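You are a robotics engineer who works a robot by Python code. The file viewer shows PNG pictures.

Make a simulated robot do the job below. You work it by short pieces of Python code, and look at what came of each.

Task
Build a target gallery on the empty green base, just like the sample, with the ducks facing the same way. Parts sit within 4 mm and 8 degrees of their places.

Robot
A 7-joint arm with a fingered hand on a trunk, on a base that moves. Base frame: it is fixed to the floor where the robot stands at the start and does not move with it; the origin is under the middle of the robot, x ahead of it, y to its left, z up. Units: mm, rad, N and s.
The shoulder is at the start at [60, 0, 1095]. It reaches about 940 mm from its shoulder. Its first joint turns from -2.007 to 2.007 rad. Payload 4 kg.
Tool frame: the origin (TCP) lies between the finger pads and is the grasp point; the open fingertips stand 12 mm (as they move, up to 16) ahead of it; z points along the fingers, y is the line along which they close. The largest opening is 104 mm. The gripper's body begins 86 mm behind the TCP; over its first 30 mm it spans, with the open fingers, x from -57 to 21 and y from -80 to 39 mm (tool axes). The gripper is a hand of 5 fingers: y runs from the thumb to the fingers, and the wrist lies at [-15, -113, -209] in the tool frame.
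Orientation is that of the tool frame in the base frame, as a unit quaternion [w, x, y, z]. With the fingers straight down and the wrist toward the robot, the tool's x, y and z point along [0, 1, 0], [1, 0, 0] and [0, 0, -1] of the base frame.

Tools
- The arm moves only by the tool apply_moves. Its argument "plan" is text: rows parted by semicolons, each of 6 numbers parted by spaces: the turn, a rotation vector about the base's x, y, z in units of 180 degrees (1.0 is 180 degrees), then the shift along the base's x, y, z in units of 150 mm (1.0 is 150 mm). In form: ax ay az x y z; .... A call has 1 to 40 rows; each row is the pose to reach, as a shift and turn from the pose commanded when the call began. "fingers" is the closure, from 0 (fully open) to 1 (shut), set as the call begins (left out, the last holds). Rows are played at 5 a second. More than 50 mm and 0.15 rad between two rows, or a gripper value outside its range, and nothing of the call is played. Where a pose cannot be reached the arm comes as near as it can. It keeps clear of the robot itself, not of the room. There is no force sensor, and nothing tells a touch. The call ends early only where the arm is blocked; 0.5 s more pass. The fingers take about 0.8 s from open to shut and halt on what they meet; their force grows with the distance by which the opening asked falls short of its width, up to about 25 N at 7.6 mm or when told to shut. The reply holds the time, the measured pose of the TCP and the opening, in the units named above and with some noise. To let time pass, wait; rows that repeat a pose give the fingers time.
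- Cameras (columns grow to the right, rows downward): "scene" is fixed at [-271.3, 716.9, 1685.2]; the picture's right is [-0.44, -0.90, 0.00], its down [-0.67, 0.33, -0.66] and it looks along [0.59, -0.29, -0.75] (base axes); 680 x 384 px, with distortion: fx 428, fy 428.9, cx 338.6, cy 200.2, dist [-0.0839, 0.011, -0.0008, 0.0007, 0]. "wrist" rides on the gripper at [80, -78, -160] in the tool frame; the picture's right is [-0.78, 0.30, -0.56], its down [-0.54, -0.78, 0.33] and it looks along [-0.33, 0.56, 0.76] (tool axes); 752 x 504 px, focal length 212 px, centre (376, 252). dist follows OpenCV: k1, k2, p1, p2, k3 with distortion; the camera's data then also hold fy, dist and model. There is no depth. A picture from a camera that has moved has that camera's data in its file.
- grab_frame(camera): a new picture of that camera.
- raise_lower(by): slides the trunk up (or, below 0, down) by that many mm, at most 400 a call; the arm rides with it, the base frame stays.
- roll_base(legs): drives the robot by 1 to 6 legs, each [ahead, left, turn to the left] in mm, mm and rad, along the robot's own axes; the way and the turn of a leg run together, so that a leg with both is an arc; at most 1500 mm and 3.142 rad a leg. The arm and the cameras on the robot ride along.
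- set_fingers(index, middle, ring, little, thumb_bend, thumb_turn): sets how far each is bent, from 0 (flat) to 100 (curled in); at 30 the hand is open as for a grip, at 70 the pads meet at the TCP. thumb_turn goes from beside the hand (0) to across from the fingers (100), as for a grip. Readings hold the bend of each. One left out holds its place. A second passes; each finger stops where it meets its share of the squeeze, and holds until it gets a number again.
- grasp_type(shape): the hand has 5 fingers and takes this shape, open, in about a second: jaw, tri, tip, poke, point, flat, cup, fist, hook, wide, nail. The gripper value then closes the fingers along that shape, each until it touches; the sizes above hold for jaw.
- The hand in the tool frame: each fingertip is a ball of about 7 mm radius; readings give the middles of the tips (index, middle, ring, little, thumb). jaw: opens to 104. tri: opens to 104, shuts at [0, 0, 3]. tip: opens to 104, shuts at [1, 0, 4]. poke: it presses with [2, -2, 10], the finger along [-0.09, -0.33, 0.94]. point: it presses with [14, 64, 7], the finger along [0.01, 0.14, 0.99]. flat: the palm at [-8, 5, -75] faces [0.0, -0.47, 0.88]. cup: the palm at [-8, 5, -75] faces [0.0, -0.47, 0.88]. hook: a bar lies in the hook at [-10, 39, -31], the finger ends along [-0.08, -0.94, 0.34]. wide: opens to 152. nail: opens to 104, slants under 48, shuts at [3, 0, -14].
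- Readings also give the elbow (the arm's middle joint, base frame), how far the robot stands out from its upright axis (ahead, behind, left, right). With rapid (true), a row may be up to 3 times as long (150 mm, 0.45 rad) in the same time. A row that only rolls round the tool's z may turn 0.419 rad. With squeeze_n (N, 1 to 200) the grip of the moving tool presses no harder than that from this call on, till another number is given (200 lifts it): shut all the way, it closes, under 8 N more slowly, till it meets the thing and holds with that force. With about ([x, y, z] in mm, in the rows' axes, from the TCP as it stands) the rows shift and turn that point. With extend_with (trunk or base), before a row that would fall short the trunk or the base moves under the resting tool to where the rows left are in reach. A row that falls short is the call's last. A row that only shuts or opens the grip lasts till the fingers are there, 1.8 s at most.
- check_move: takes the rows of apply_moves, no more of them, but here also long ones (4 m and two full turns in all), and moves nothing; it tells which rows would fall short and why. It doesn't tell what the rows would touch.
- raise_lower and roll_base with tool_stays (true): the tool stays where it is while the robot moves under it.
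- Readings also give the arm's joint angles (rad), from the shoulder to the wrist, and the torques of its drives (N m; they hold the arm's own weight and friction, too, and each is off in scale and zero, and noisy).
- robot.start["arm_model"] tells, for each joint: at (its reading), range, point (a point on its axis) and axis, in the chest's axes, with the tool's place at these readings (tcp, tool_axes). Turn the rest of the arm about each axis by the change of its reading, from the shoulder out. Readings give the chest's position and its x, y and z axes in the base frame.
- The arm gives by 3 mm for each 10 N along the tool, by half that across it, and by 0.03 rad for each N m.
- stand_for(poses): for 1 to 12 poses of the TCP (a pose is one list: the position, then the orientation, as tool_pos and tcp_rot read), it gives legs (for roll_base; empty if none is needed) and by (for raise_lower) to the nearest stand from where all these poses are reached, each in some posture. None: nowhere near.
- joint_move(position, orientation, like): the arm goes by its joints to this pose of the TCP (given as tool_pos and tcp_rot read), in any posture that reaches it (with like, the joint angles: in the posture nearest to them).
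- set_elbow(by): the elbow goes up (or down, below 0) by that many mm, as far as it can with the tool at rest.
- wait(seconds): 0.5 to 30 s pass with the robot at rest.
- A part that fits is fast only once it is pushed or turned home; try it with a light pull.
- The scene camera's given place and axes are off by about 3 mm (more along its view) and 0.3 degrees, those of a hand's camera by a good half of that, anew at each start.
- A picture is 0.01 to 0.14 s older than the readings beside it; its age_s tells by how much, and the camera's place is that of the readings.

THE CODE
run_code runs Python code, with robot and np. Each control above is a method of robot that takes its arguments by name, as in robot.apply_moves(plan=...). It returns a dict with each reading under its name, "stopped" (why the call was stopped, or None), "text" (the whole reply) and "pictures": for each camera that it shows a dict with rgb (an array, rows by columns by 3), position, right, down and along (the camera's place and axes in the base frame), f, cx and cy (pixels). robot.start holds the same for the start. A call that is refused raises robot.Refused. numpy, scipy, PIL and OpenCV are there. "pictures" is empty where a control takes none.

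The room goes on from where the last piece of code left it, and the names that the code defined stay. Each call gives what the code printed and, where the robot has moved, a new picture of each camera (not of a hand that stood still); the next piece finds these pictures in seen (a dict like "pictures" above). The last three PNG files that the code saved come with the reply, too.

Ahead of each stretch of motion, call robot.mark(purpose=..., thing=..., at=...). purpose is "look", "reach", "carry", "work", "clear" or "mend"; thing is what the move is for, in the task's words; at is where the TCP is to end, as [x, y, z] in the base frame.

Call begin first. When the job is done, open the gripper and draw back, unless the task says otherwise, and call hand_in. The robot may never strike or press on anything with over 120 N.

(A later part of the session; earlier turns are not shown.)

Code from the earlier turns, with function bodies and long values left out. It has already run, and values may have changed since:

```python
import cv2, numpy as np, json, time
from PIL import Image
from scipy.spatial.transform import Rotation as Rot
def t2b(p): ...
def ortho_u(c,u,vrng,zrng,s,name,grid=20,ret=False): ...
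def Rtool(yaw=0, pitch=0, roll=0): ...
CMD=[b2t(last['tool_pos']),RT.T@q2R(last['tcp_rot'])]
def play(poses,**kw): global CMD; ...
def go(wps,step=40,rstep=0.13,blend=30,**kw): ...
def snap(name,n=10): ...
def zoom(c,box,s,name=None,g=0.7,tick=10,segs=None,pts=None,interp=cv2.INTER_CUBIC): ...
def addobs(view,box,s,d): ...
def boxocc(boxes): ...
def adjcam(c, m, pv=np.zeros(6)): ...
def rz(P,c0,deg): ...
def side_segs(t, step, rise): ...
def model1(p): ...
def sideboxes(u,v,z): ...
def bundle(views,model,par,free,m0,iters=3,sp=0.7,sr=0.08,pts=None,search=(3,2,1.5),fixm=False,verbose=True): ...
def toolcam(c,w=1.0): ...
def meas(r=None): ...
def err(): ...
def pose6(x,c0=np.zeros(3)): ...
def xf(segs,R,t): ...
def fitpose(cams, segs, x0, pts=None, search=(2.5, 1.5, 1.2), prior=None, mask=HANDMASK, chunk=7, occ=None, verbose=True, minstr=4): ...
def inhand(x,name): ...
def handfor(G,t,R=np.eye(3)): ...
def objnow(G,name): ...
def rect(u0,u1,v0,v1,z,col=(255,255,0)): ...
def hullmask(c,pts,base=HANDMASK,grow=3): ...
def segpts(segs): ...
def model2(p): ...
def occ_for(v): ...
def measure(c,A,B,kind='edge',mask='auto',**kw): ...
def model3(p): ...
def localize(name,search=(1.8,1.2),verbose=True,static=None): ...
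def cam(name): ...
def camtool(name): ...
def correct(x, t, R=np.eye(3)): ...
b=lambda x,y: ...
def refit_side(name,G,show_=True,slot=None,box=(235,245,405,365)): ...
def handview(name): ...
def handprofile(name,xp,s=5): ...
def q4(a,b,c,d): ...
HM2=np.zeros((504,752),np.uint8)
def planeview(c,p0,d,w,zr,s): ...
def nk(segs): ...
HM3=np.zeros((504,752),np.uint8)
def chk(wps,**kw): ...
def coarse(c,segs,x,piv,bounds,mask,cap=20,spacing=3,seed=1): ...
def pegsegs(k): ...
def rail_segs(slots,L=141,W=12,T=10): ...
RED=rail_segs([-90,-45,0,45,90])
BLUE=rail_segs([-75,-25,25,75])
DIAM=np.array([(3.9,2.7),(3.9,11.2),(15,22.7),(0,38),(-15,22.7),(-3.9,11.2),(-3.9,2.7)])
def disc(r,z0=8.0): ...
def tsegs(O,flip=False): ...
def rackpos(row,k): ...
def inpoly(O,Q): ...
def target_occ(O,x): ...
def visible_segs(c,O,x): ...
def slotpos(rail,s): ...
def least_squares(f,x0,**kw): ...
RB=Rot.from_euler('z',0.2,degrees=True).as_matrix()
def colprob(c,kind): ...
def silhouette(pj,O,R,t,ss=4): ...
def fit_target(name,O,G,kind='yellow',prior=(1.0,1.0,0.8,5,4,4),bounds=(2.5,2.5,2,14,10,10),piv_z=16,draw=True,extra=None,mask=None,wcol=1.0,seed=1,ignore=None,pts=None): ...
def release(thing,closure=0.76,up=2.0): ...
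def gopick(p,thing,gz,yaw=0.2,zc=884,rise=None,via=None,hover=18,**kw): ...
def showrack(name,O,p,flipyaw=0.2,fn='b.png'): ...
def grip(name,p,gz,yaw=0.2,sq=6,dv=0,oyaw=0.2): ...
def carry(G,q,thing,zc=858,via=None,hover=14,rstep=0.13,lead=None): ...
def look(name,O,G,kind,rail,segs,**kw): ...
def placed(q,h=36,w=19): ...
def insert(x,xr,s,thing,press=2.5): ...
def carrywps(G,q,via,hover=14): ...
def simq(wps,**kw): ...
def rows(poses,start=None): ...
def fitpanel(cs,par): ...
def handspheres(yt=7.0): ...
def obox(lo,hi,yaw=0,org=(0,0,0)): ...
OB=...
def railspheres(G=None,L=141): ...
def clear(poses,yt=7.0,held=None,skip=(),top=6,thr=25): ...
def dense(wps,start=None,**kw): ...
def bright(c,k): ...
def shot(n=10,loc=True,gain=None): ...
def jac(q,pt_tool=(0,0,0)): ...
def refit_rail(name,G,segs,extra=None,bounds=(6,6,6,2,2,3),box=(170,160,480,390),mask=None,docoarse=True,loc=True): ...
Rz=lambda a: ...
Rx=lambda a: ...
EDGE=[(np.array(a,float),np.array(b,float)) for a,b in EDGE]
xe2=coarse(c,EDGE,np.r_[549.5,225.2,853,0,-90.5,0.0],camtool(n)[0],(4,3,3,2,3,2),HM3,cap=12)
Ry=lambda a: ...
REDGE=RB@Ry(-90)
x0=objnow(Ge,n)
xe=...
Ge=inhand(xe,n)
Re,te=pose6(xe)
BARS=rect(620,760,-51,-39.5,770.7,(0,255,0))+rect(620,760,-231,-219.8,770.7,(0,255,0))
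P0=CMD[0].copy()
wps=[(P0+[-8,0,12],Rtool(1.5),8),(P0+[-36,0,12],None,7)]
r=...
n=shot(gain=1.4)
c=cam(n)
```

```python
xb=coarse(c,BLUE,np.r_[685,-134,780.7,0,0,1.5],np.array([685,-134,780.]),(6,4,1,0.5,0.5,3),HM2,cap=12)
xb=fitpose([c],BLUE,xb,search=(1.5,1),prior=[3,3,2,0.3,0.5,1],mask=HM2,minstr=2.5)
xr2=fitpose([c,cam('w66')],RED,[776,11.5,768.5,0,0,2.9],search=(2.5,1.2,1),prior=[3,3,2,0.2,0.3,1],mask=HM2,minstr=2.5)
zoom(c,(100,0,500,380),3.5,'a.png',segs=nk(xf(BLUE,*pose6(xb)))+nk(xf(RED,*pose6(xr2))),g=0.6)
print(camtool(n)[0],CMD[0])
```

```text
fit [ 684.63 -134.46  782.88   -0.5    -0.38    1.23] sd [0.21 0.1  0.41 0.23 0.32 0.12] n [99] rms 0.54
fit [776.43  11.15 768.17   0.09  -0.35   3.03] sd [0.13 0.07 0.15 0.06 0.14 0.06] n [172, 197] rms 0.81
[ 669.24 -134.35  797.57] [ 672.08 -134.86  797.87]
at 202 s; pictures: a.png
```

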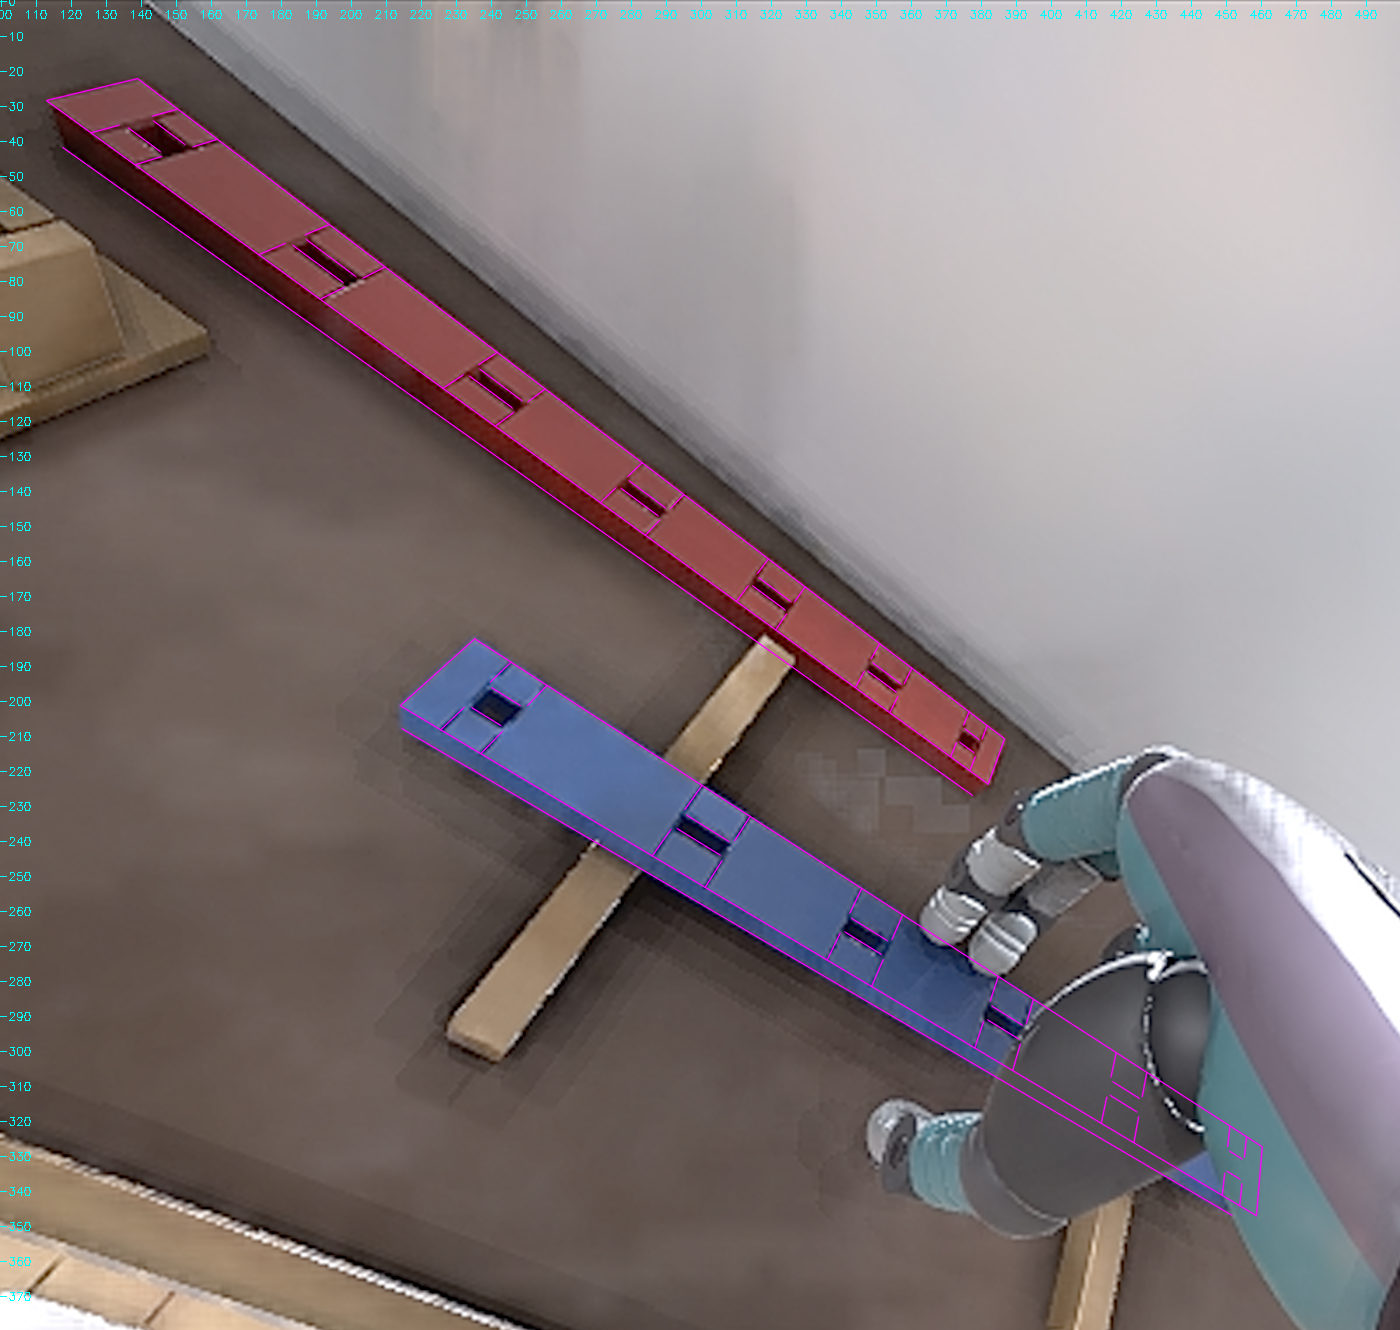

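```python
robot.mark(purpose='reach',thing='middle of the blue rail',at=t2b(np.array([687.5,-134.5,780])).tolist())
r=go([([690,-135,794],Rtool(1.3),10),([690,-135,779.2],None,6)],blend=3)
r=play([(CMD[0],CMD[1])],fingers=1.0,squeeze_n=10); print(r['fingertips'],r['bend'])
n=shot(gain=1.4); G=inhand(np.r_[686,-134.5,780.5,0,0,1.3],n)
x,G=refit_rail(n,G,BLUE)
```

```text
t 203.3 stop None | tcp(t) [ 689.47 -135.15  778.8 ] ypr [ 1.34 -0.03  0.16] w 43.6 | q [1.148, 1.377, 0.991, 1.389, 1.778, -0.414, -2.967] elbow [ 271. -183. 1163.]
   err [-0.53 -0.15 -0.4 ] [-0.16  0.02  0.04] rows 6 torq [0.21, -21.01, 5.94, -2.41, -0.19, 0.94, 0.05]
t 205.0 stop None | tcp(t) [ 689.34 -135.21  778.7 ] ypr [ 1.34 -0.03  0.16] w 18.6 | q [1.148, 1.377, 0.991, 1.389, 1.778, -0.414, -2.965] elbow [ 271. -183. 1163.]
   err [-0.66 -0.21 -0.5 ] [-0.16  0.02  0.04] rows 1 torq [0.44, -21.12, 6.37, -2.34, -0.11, 1.04, -0.01]
[[9.4, 13.2, 3.4], [-9.4, 12.2, 3.8], [-24.9, -6.9, -58.3], [-35.5, -7.9, -64.2], [-0.1, -21.0, 2.5]] [66.0, 66.0, 97.0, 98.0, 59.0, 100.0]
loc w68 [ 0.2   0.08 -0.15] [ 0.01 -0.01 -0.05] 41
loc w68 [ 0.2   0.08 -0.15] [ 0.01 -0.01 -0.05] 41
fit [ 684.27 -134.51  781.16    0.12   -0.21    1.28] sd [0.11 0.09 0.25 0.16 0.34 0.07] n [115] rms 0.48
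change in hand [ 0.12 -0.2  -0.02] [-1.73 -0.01  0.66] holes (top) [681.4   -6.54 781.43] [ 687.14 -262.48  780.9 ] cross tilt 0.2
tips on rail [[18.3, 8.7, -5.9], [17.3, -10.1, -6.2], [-15.9, -0.8, -4.8]]
at 205 s; pictures: scene, wrist, a.png
```

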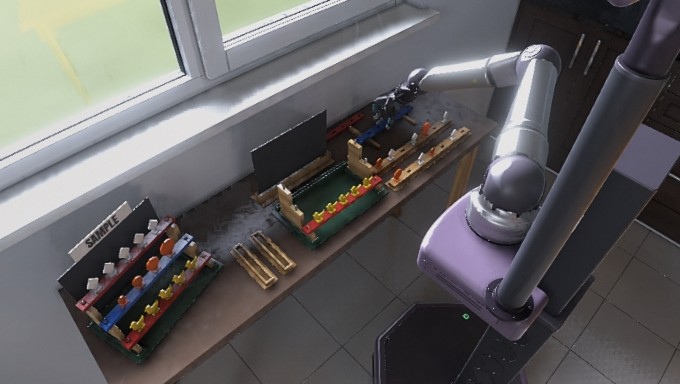

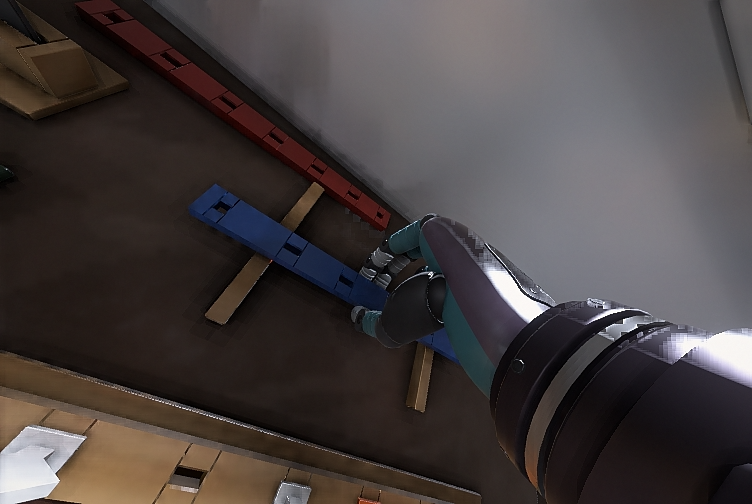

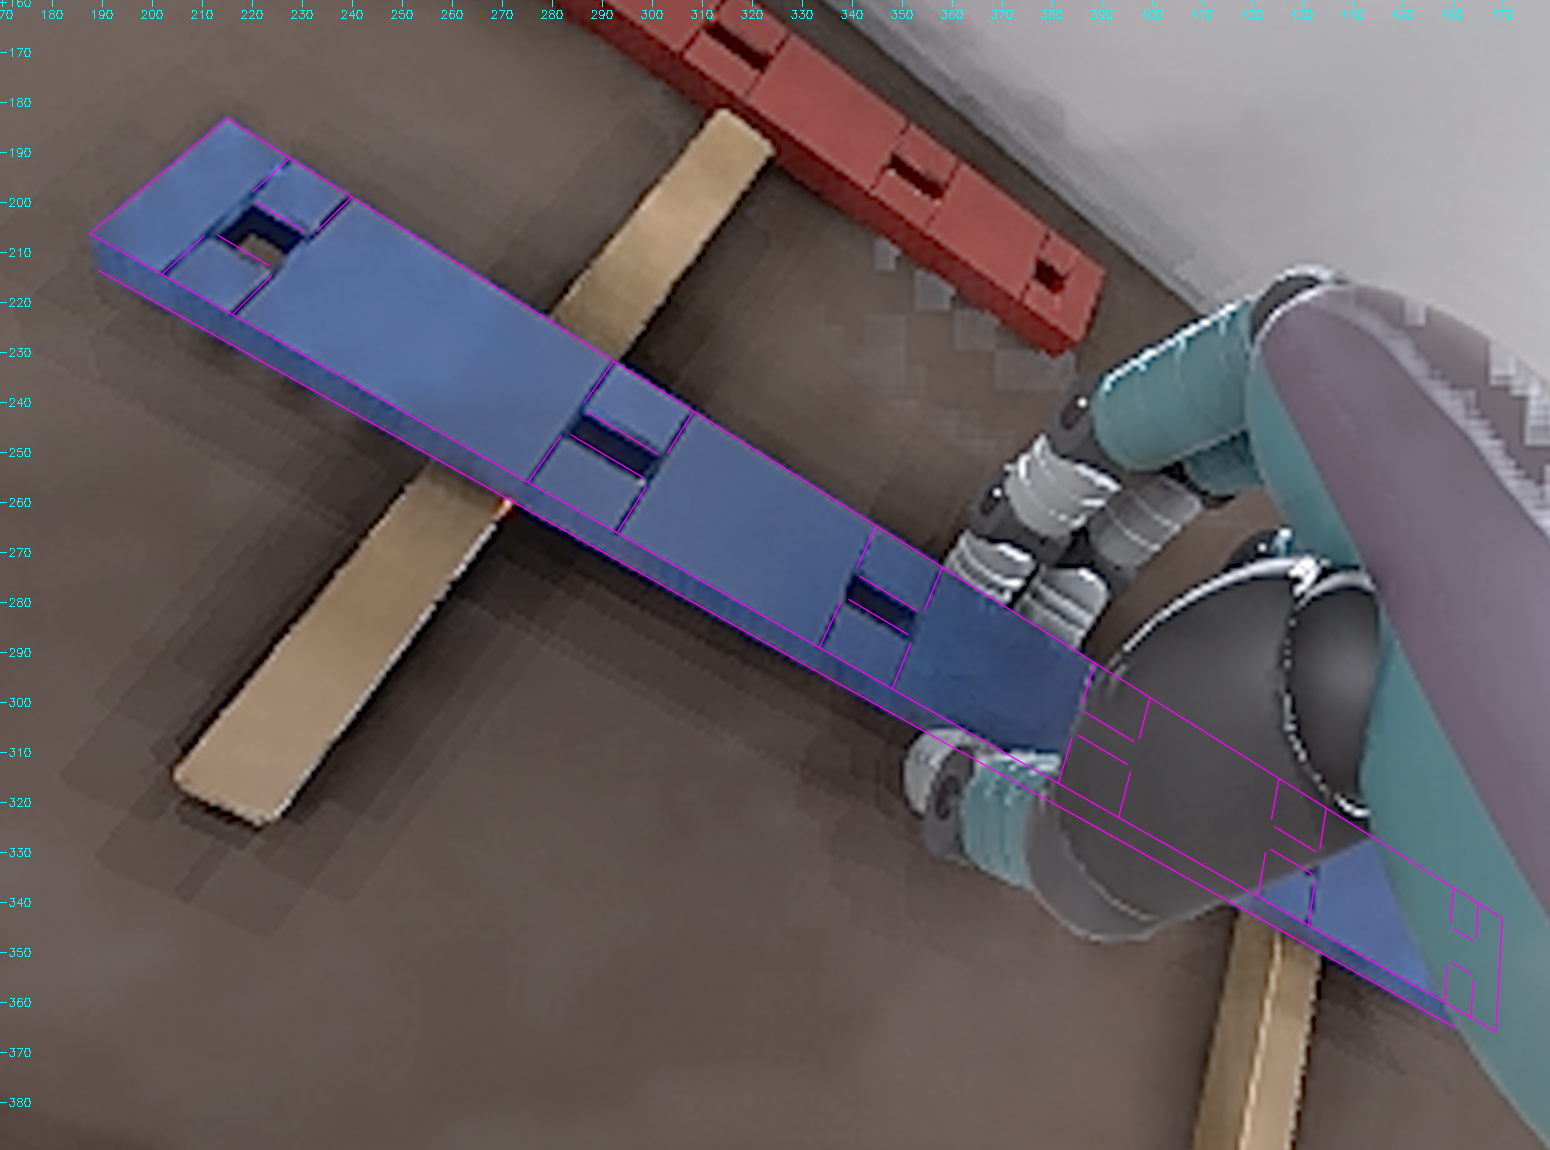

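```python
wps=[(CMD[0]+[0,0,12],None,7),(CMD[0]+[-5,0,60],None,25),handfor(G,[620,-100,935],RB),handfor(G,[560,30,942],RB),handfor(G,[545,222,938],RB),handfor(G,[547.5,225.2,879],RB)+(18,)]
clear(dense(wps,blend=25)[6:],17,railspheres(G),top=8,thr=30)
if chk(wps,blend=25):
    robot.mark(purpose='carry',thing='blue rail to the middle steps',at=t2b(handfor(G,[546.5,225.2,850.5],RB)[0]).tolist())
    r=go(wps,blend=25); print(r['fingertips'],r['bend'])
    n=shot(loc=False); x,G=refit_rail(n,G,BLUE,extra=pegsegs(1),bounds=(6,6,6,3,3,3))
```

```text
sideR (7.1, 'held', [553, 225, 877])
    sideL (7.9, 'held', [553, 225, 877])
    pegR1 (8.6, 'held', [553, 225, 877])
    pegL1 (8.7, 'held', [553, 225, 877])
    pegR (22.7, 'held', [600, -47, 936])
    pegL (27.4, 'held', [552, 224, 886])
    sideL1 (27.5, 'held', [553, 225, 877])
    sideR1 (27.5, 'held', [553, 225, 877])
t 210.1 stop None | tcp(t) [550.99 223.07 876.7 ] ypr [ 0.44 -0.37  0.27] w 17.0 | q [0.6, 0.784, 0.988, 2.196, 1.119, -0.703, -1.267] elbow [ 335.  -10. 1342.]
   err [-1.6  -1.44  0.1 ] [0.01 0.13 0.23] rows 19 torq [0.96, -14.55, 3.51, -3.22, -0.76, -0.2, -0.01]
[[9.4, 13.2, 3.4], [-8.4, 11.9, 4.2], [-24.5, -4.8, -65.9], [-36.4, -6.3, -70.6], [1.3, -22.9, 3.6]] [65.0, 66.0, 100.0, 100.0, 59.0, 100.0]
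loc w69 [ 0.35  0.21 -0.02] [ 0.04 -0.06 -0.  ] 87
fit [546.97 224.49 879.14   0.09   0.64  -1.38] sd [0.12 0.09 0.26 0.16 0.33 0.07] n [114] rms 0.38
change in hand [ 0.02  0.59 -1.79] [ 0.3   0.44 -0.2 ] holes (top) [550.04 352.46 879.33] [543.89  96.53 878.95] cross tilt -0.6
tips on rail [[17.8, 8.8, -5.5], [17.0, -9.0, -6.2], [-18.1, -0.4, -5.9]]
at 210 s; pictures: scene, wrist, a.png
```

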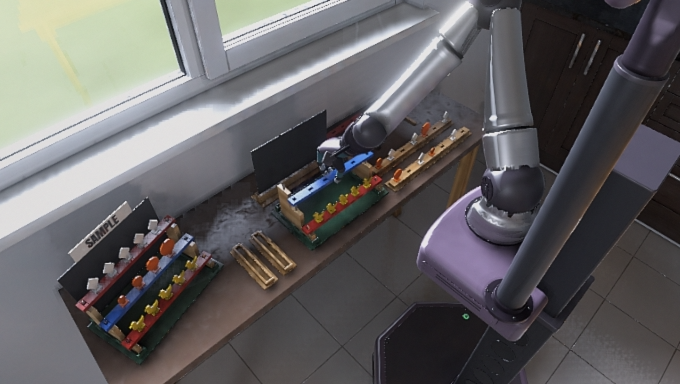

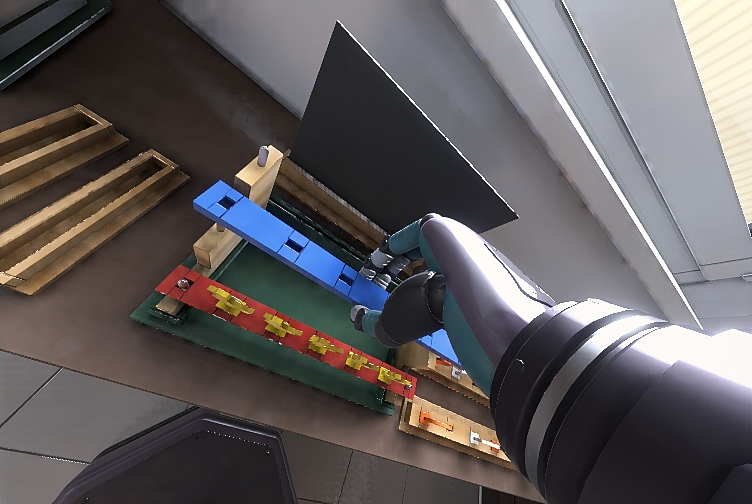

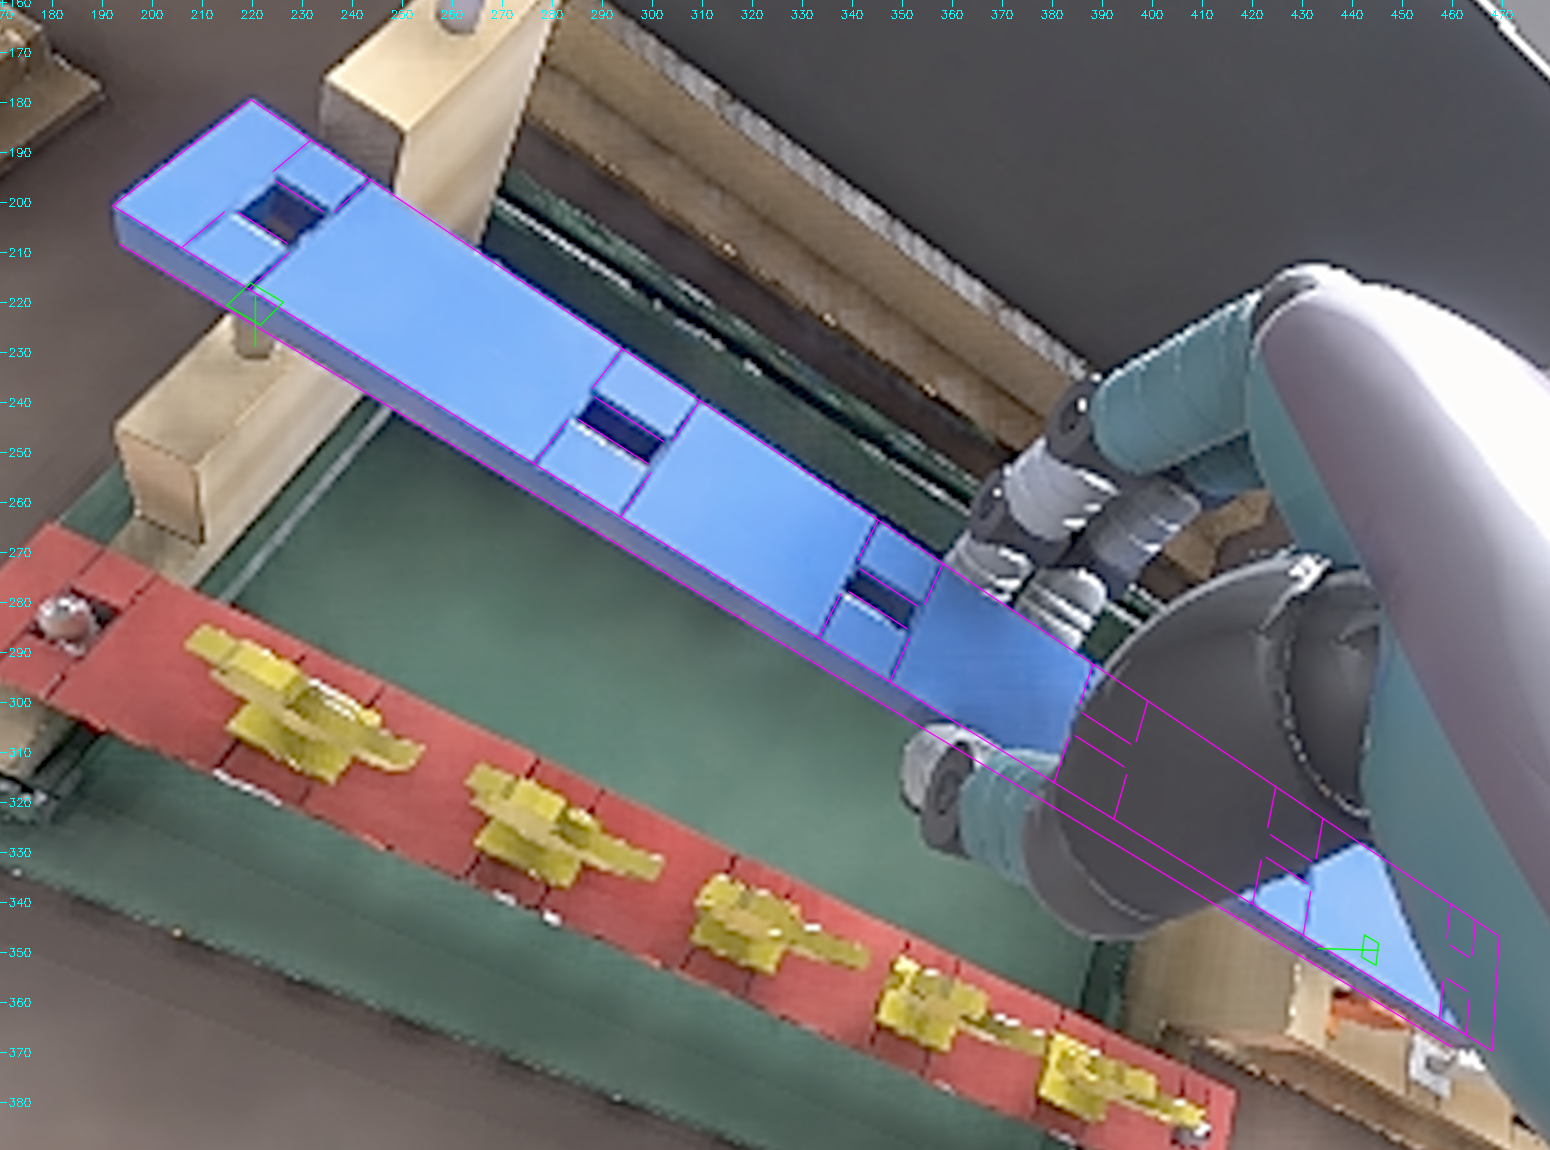

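```python
robot.mark(purpose='work',thing='blue rail onto its pegs',at=t2b(handfor(G,[546.4,225.4,850.5],RB)[0]).tolist())
t1=correct(x,[546.5,225.4,870],Rz(0.15))
r=go([t1+(4,)],rstep=0.02); print(r['fingertips'])
n=shot(loc=False); x,G=refit_rail(n,G,BLUE,extra=pegsegs(1),docoarse=False)
```

```text
t 211.2 stop None | tcp(t) [552.33 223.71 868.2 ] ypr [2.01 0.43 0.4 ] w 17.0 | q [0.597, 0.817, 0.974, 2.201, 1.04, -0.709, -1.241] elbow [ 344.  -10. 1335.]
   err [ 0.18 -1.85  0.68] [-0.01 -0.03  0.26] rows 3 torq [0.95, -13.93, 3.57, -2.85, -0.72, -0.24, 0.07]
[[9.4, 13.2, 3.4], [-8.4, 11.9, 4.2], [-24.5, -4.8, -65.9], [-36.4, -6.3, -70.6], [1.3, -22.9, 3.6]]
loc w70 [0.44 0.19 0.15] [-0.02 -0.   -0.11] 99
fit [547.87 224.88 870.54  -0.04  -0.03   0.09] sd [0.12 0.09 0.26 0.16 0.32 0.07] n [118] rms 0.47
change in hand [ 0.03  0.05 -0.01] [-0.05 -0.03  0.09] holes (top) [547.68 352.88 870.45] [548.06  96.88 870.63] cross tilt 0.0
tips on rail [[17.8, 8.8, -5.6], [17.1, -9.0, -6.3], [-18.0, -0.4, -6.0]]
at 211 s; pictures: scene, wrist, a.png
```

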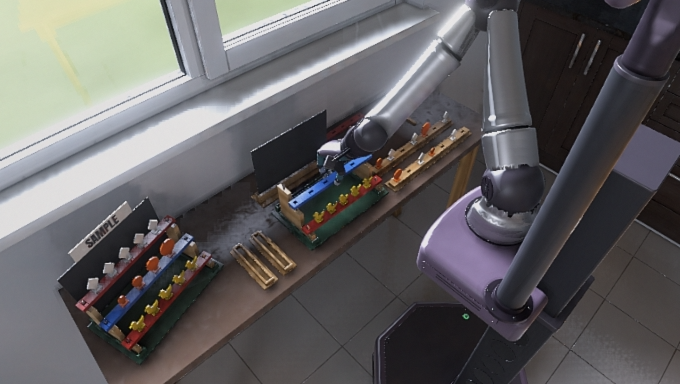

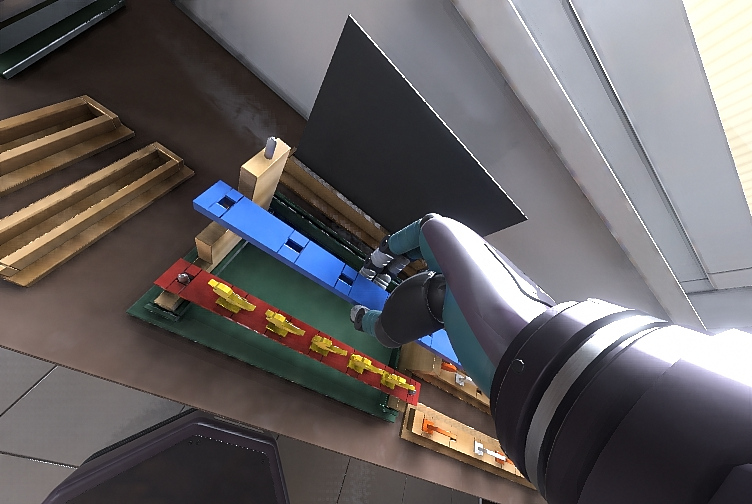

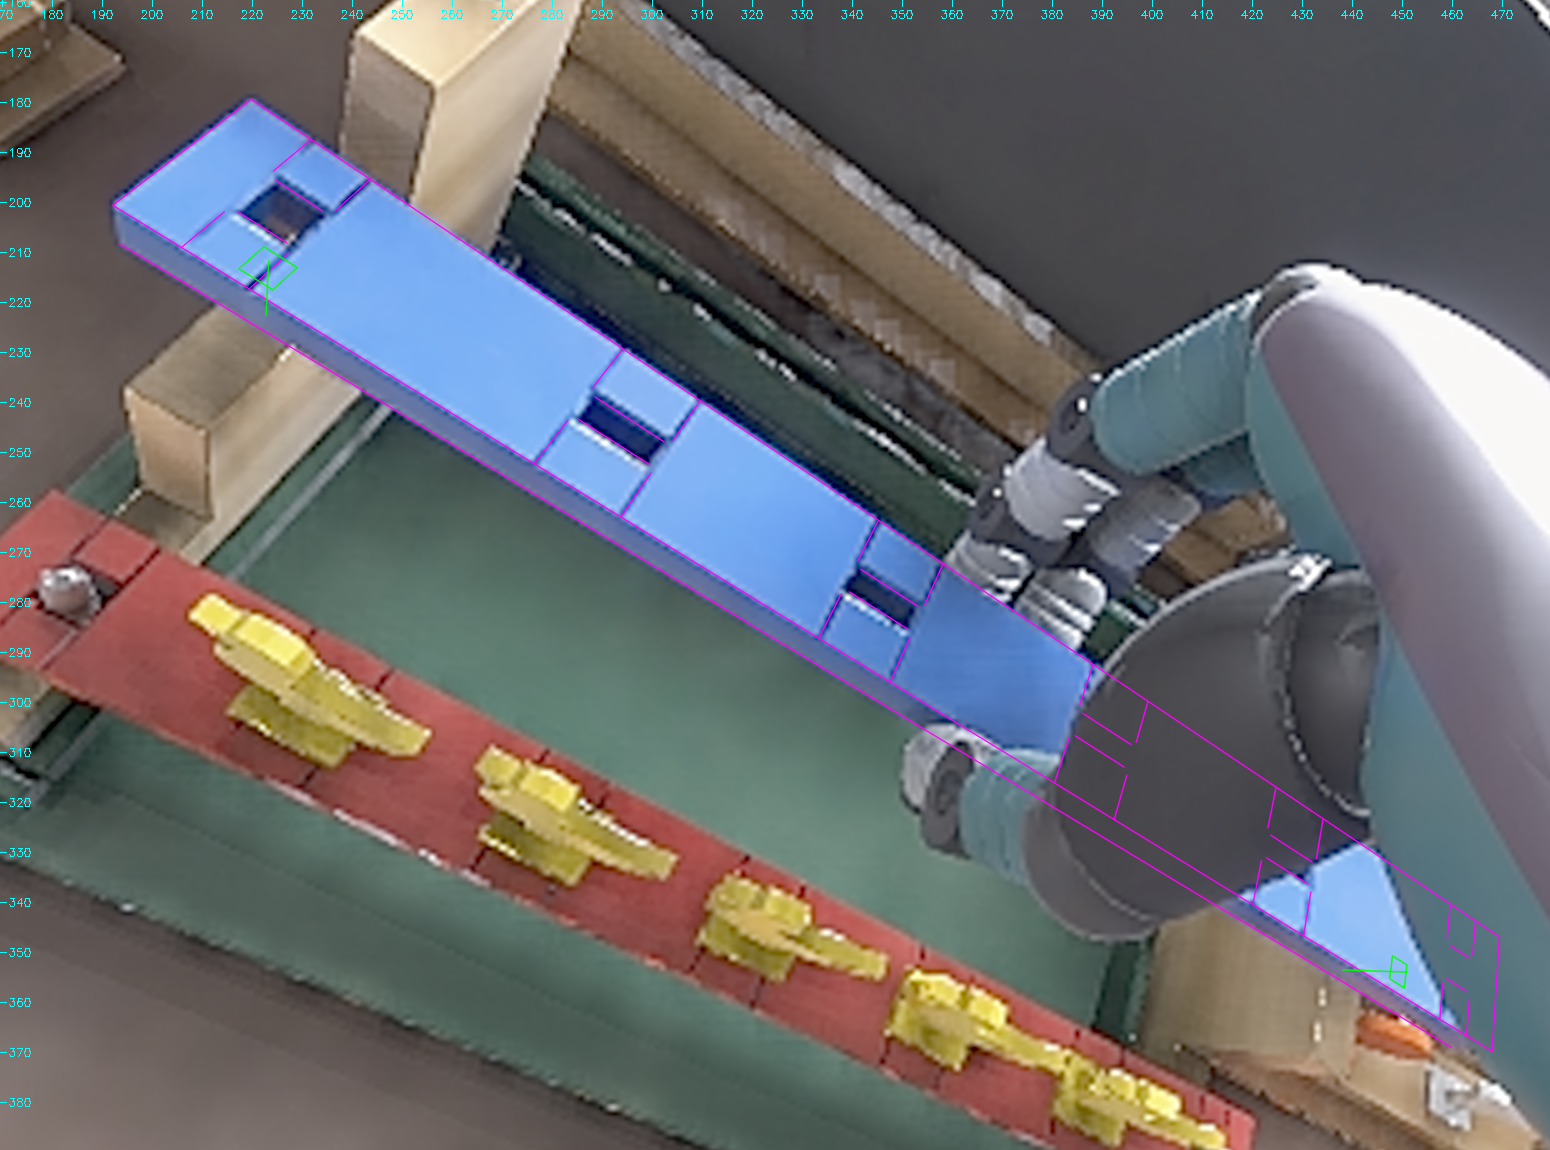

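```python
P0=CMD[0].copy()
r=play([(P0+[-1.0,0.5,-dz],CMD[1]) for dz in (1,3,5.5,8.5,12,16,19.5,22.5)]); print(r['fingertips'])
n=shot(loc=False); x,G=refit_rail(n,G,BLUE,extra=pegsegs(1),bounds=(4,4,6,3,3,2))
```

```text
t 213.0 stop None | tcp(t) [549.75 225.53 847.9 ] ypr [2.01 0.52 0.33] w 17.4 | q [0.578, 0.892, 0.949, 2.201, 0.951, -0.757, -1.189] elbow [ 360.  -16. 1314.]
   err [-1.4  -0.53  2.88] [ 0.06 -0.12  0.26] rows 8 torq [0.11, -12.82, 2.49, -1.7, -0.39, -0.23, -0.03]
[[9.4, 13.2, 3.4], [-8.4, 11.9, 4.2], [-24.5, -4.8, -65.9], [-36.4, -6.3, -70.6], [-0.5, -22.4, 3.6]]
loc w71 [ 0.25 -0.15 -0.09] [-0.   -0.01  0.01] 83
fit [545.35 226.06 850.71   0.06  -0.56   0.19] sd [0.12 0.09 0.25 0.16 0.33 0.07] n [114] rms 0.4
change in hand [ 0.04 -0.43  0.  ] [-0.   -0.23  0.6 ] holes (top) [544.92 354.06 850.84] [545.78  98.06 850.59] cross tilt 0.6
tips on rail [[17.8, 9.0, -6.3], [17.0, -8.8, -7.0], [-17.5, -2.0, -6.5]]
at 213 s; pictures: scene, wrist, a.png
```

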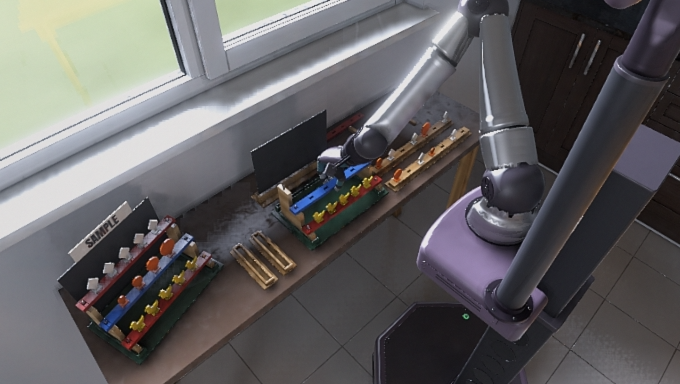

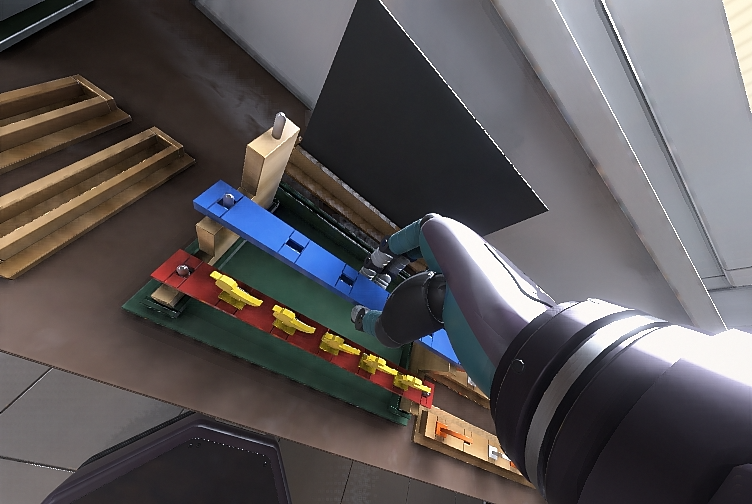

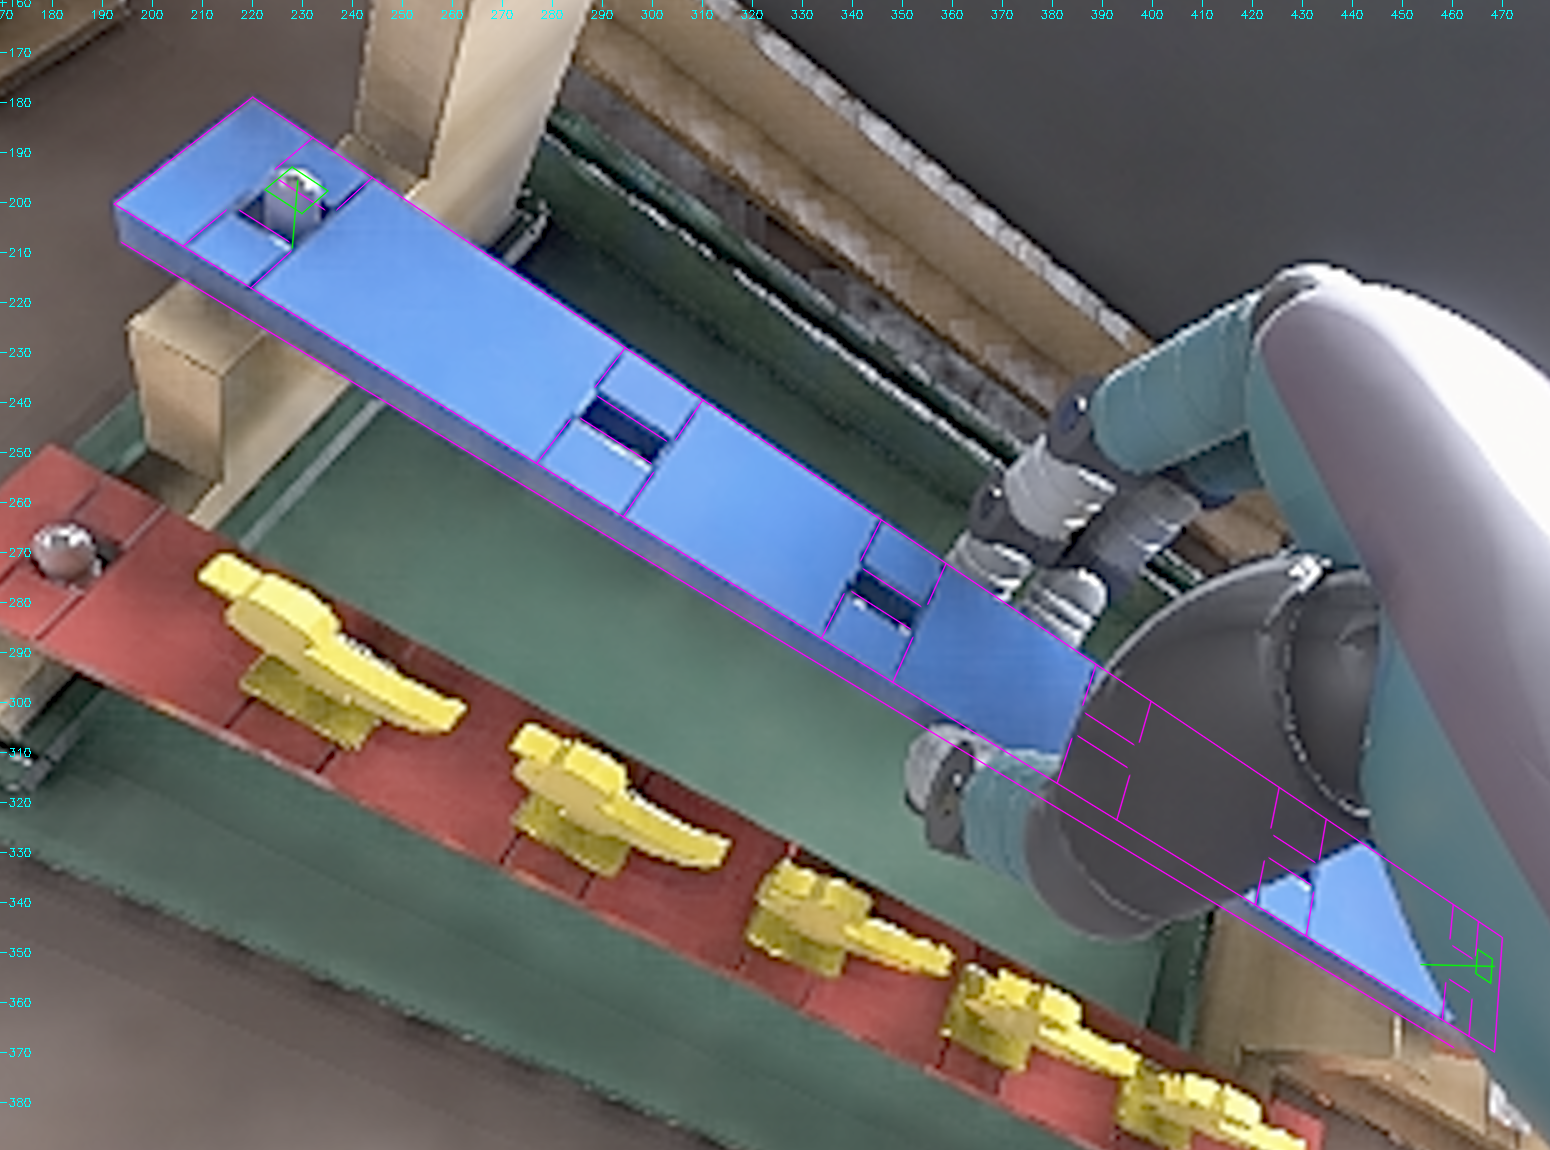

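```python
RAIL2=np.array([545.5,225.9,850.7]); OB['rail2']=obox([533,84,840],[558,367,851])
print(DIAM)
ims=[]
for nm,rk,k in [('w32','N',4),('w26','N',1),('w26','F',1),('w32','F',5)]:
    p=rackpos(rk,k)+[0,0.5,0]
    ims.append(ortho_u(cam(nm),p[0]-2,(p[1]-30,p[1]+30),(770,835),7,None,grid=10,ret=True))
Image.fromarray(np.hstack(ims)).save('a.png')
ims=[]
for nm,rk,k in [('w36','N',4),('w47','N',1),('w40','F',5),('w36','F',5)]:
    p=rackpos(rk,k)+[0,0.5,0]
    ims.append(ortho_u(cam(nm),p[0]+(2 if nm=='w40' else -2),(p[1]-30,p[1]+30),(770,835),7,None,grid=10,ret=True))
Image.fromarray(np.hstack(ims)).save('b.png')
```

```text
[[  3.9   2.7]
 [  3.9  11.2]
 [ 15.   22.7]
 [  0.   38. ]
 [-15.   22.7]
 [ -3.9  11.2]
 [ -3.9   2.7]]
at 213 s; pictures: a.png, b.png
```

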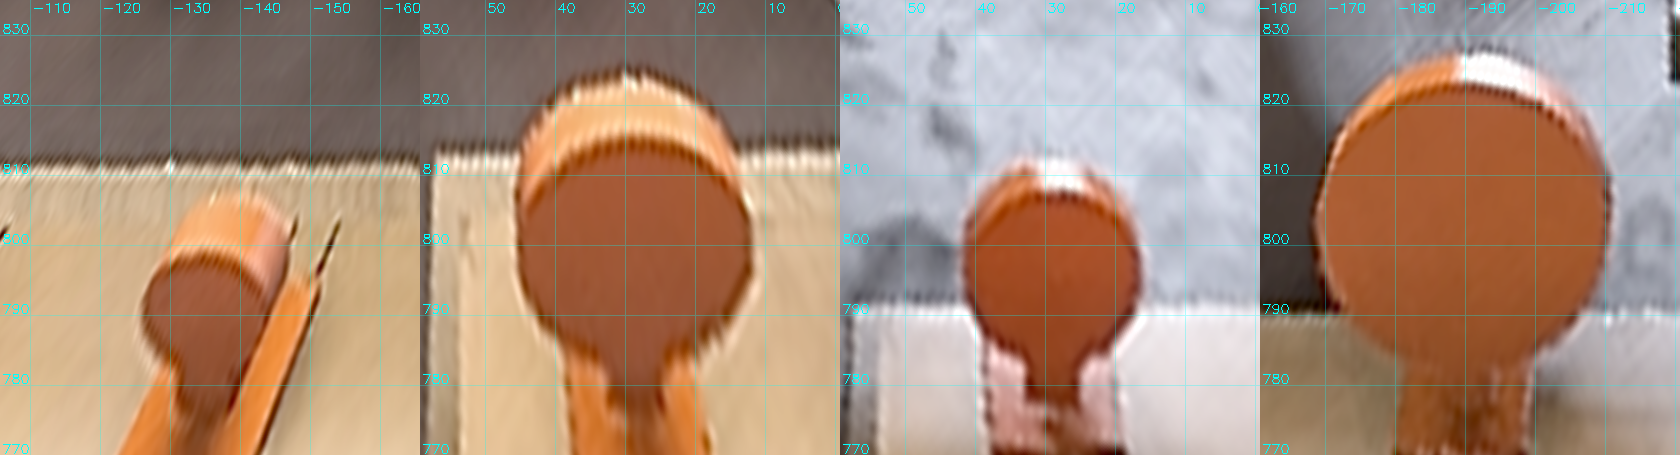

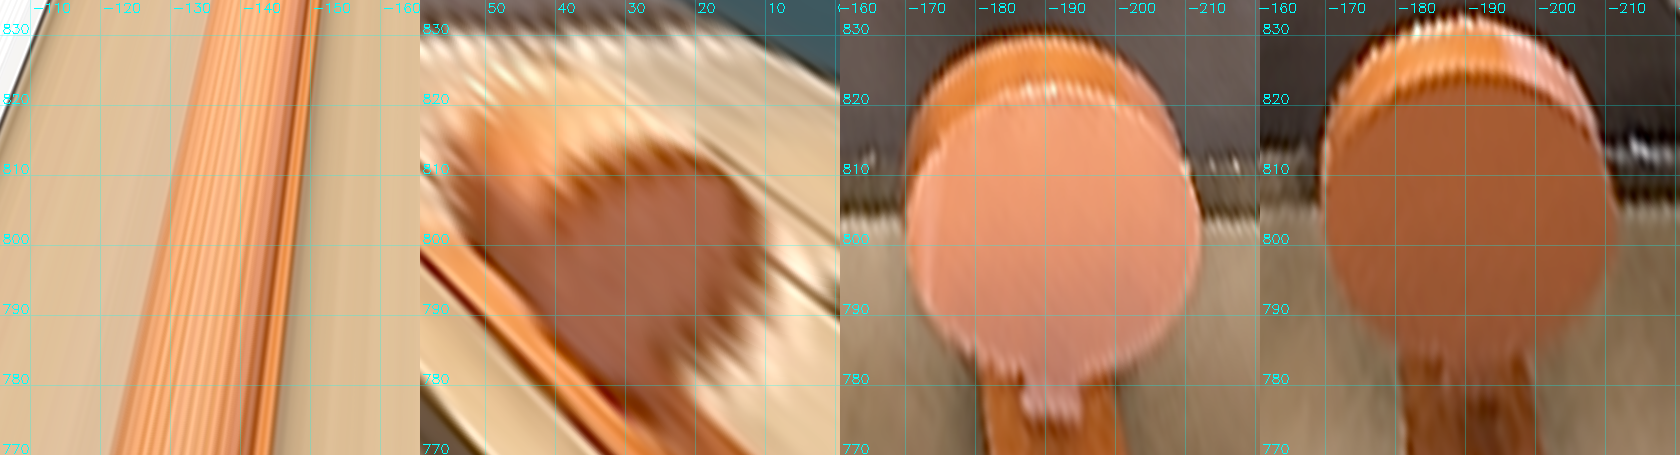

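```python
D18,D26,D34,D42=[disc(r_,7.0) for r_ in (8.9,12.9,16.9,20.9)]
def tspheres(G,O):
    w=O[:,0].max(); h=O[:,1].max()
    S=[[0,0,-7,3],[0,0,-2,5],[0,-5,1,6],[0,5,1,6]]+[[0,a,b,2.5] for a,b in O]
    S=np.array(S,float); S[:,:3]=S[:,:3]@G[0].T+G[1]; return S
def toRack(p,gz,via,thing,fingers=0.76,yaw=0.2,hover=18,skip=('targN','targF'),minc=8,n0=6):
    Rg=Rtool(yaw); wps=via+[(np.r_[p[0]+2,p[1],p[2]+gz+hover+42],Rg),(p+[2,0,gz+hover],None,18)]
    clear(dense(wps,blend=25)[n0:],21,skip=skip,thr=15)
    if not chk(wps,blend=25): raise Exception('unreachable')
    robot.mark(purpose='reach',thing=thing,at=t2b(p+[0,0,gz]).tolist())
    r=go(wps,blend=25,fingers=fingers); print(r['fingertips'])
    return shot()
p=rackpos('N',4)+[0,0.5,0]
via=[(np.r_[CMD[0][:2],905],None,28),([525,60,915],Rtool(0.2))]
clear(dense(via+[(np.r_[p[0]+2,p[1],855],None)],blend=25)[5:],27,thr=25)
release('blue rail',closure=0.62)
n=toRack(p,19.7,via,'smallest disc',fingers=None) if False else None
wps=via+[(np.r_[p[0]+2,p[1],p[2]+19.7+18+42],Rtool(0.2)),(p+[2,0,19.7+18],None,18)]
print(chk(wps,blend=25))
```

```text
sideR (16.6, 'finger', [534, 115, 912])
    pegR (16.6, 'finger', [534, 115, 912])
    rail2 (17.2, 'thumb', [551, 226, 878])
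    targN (24.9, 'thumb', [482, -136, 855])
t 214.0 stop None | tcp(t) [550.14 226.14 848.4 ] ypr [2.01 0.36 0.31] w 38.7 | q [0.579, 0.887, 0.949, 2.201, 0.958, -0.754, -1.19] elbow [ 359.  -17. 1316.]
   err [-1.01  0.09  0.38] [0.08 0.04 0.26] rows 2 torq [0.7, -14.83, 3.71, -2.24, -0.54, -0.27, -0.04]
True
at 214 s; pictures: scene, wrist
```

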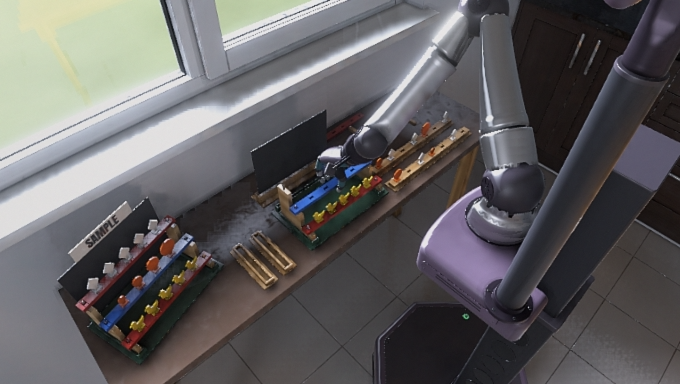

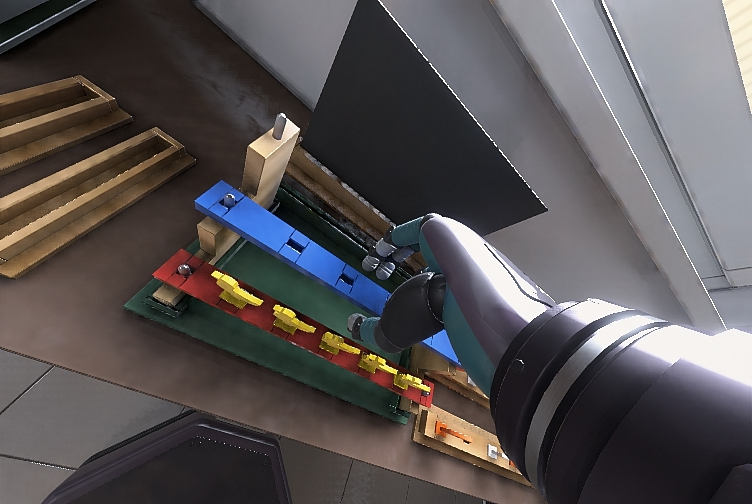

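```python
via=[(np.r_[CMD[0][:2],905],None,28),([520,60,915],Rtool(0.2))]
n=toRack(p,19.7,via,'smallest disc',fingers=0.62)
showrack(n,D18,p,0.2)
```

```text
t 218.3 stop None | tcp(t) [ 479.57 -136.64  814.1 ] ypr [0.29 0.16 0.02] w 39.4 | q [1.491, 0.934, 0.726, 2.014, 0.826, 0.007, -1.923] elbow [ 152. -150. 1300.]
   err [-2.22 -0.94  1.6 ] [-0.02 -0.16  0.09] rows 15 torq [1.02, -15.63, 3.93, -2.04, -0.12, 0.23, -0.05]
[[7.9, 26.9, 4.2], [-8.9, 27.2, 3.8], [-25.0, -7.2, -55.5], [-36.2, -7.7, -61.7], [1.0, -29.2, 3.3]]
loc w72 [-0.54  0.05 -0.78] [0.01 0.05 0.01] 157
at 218 s; pictures: scene, wrist, b.png
```

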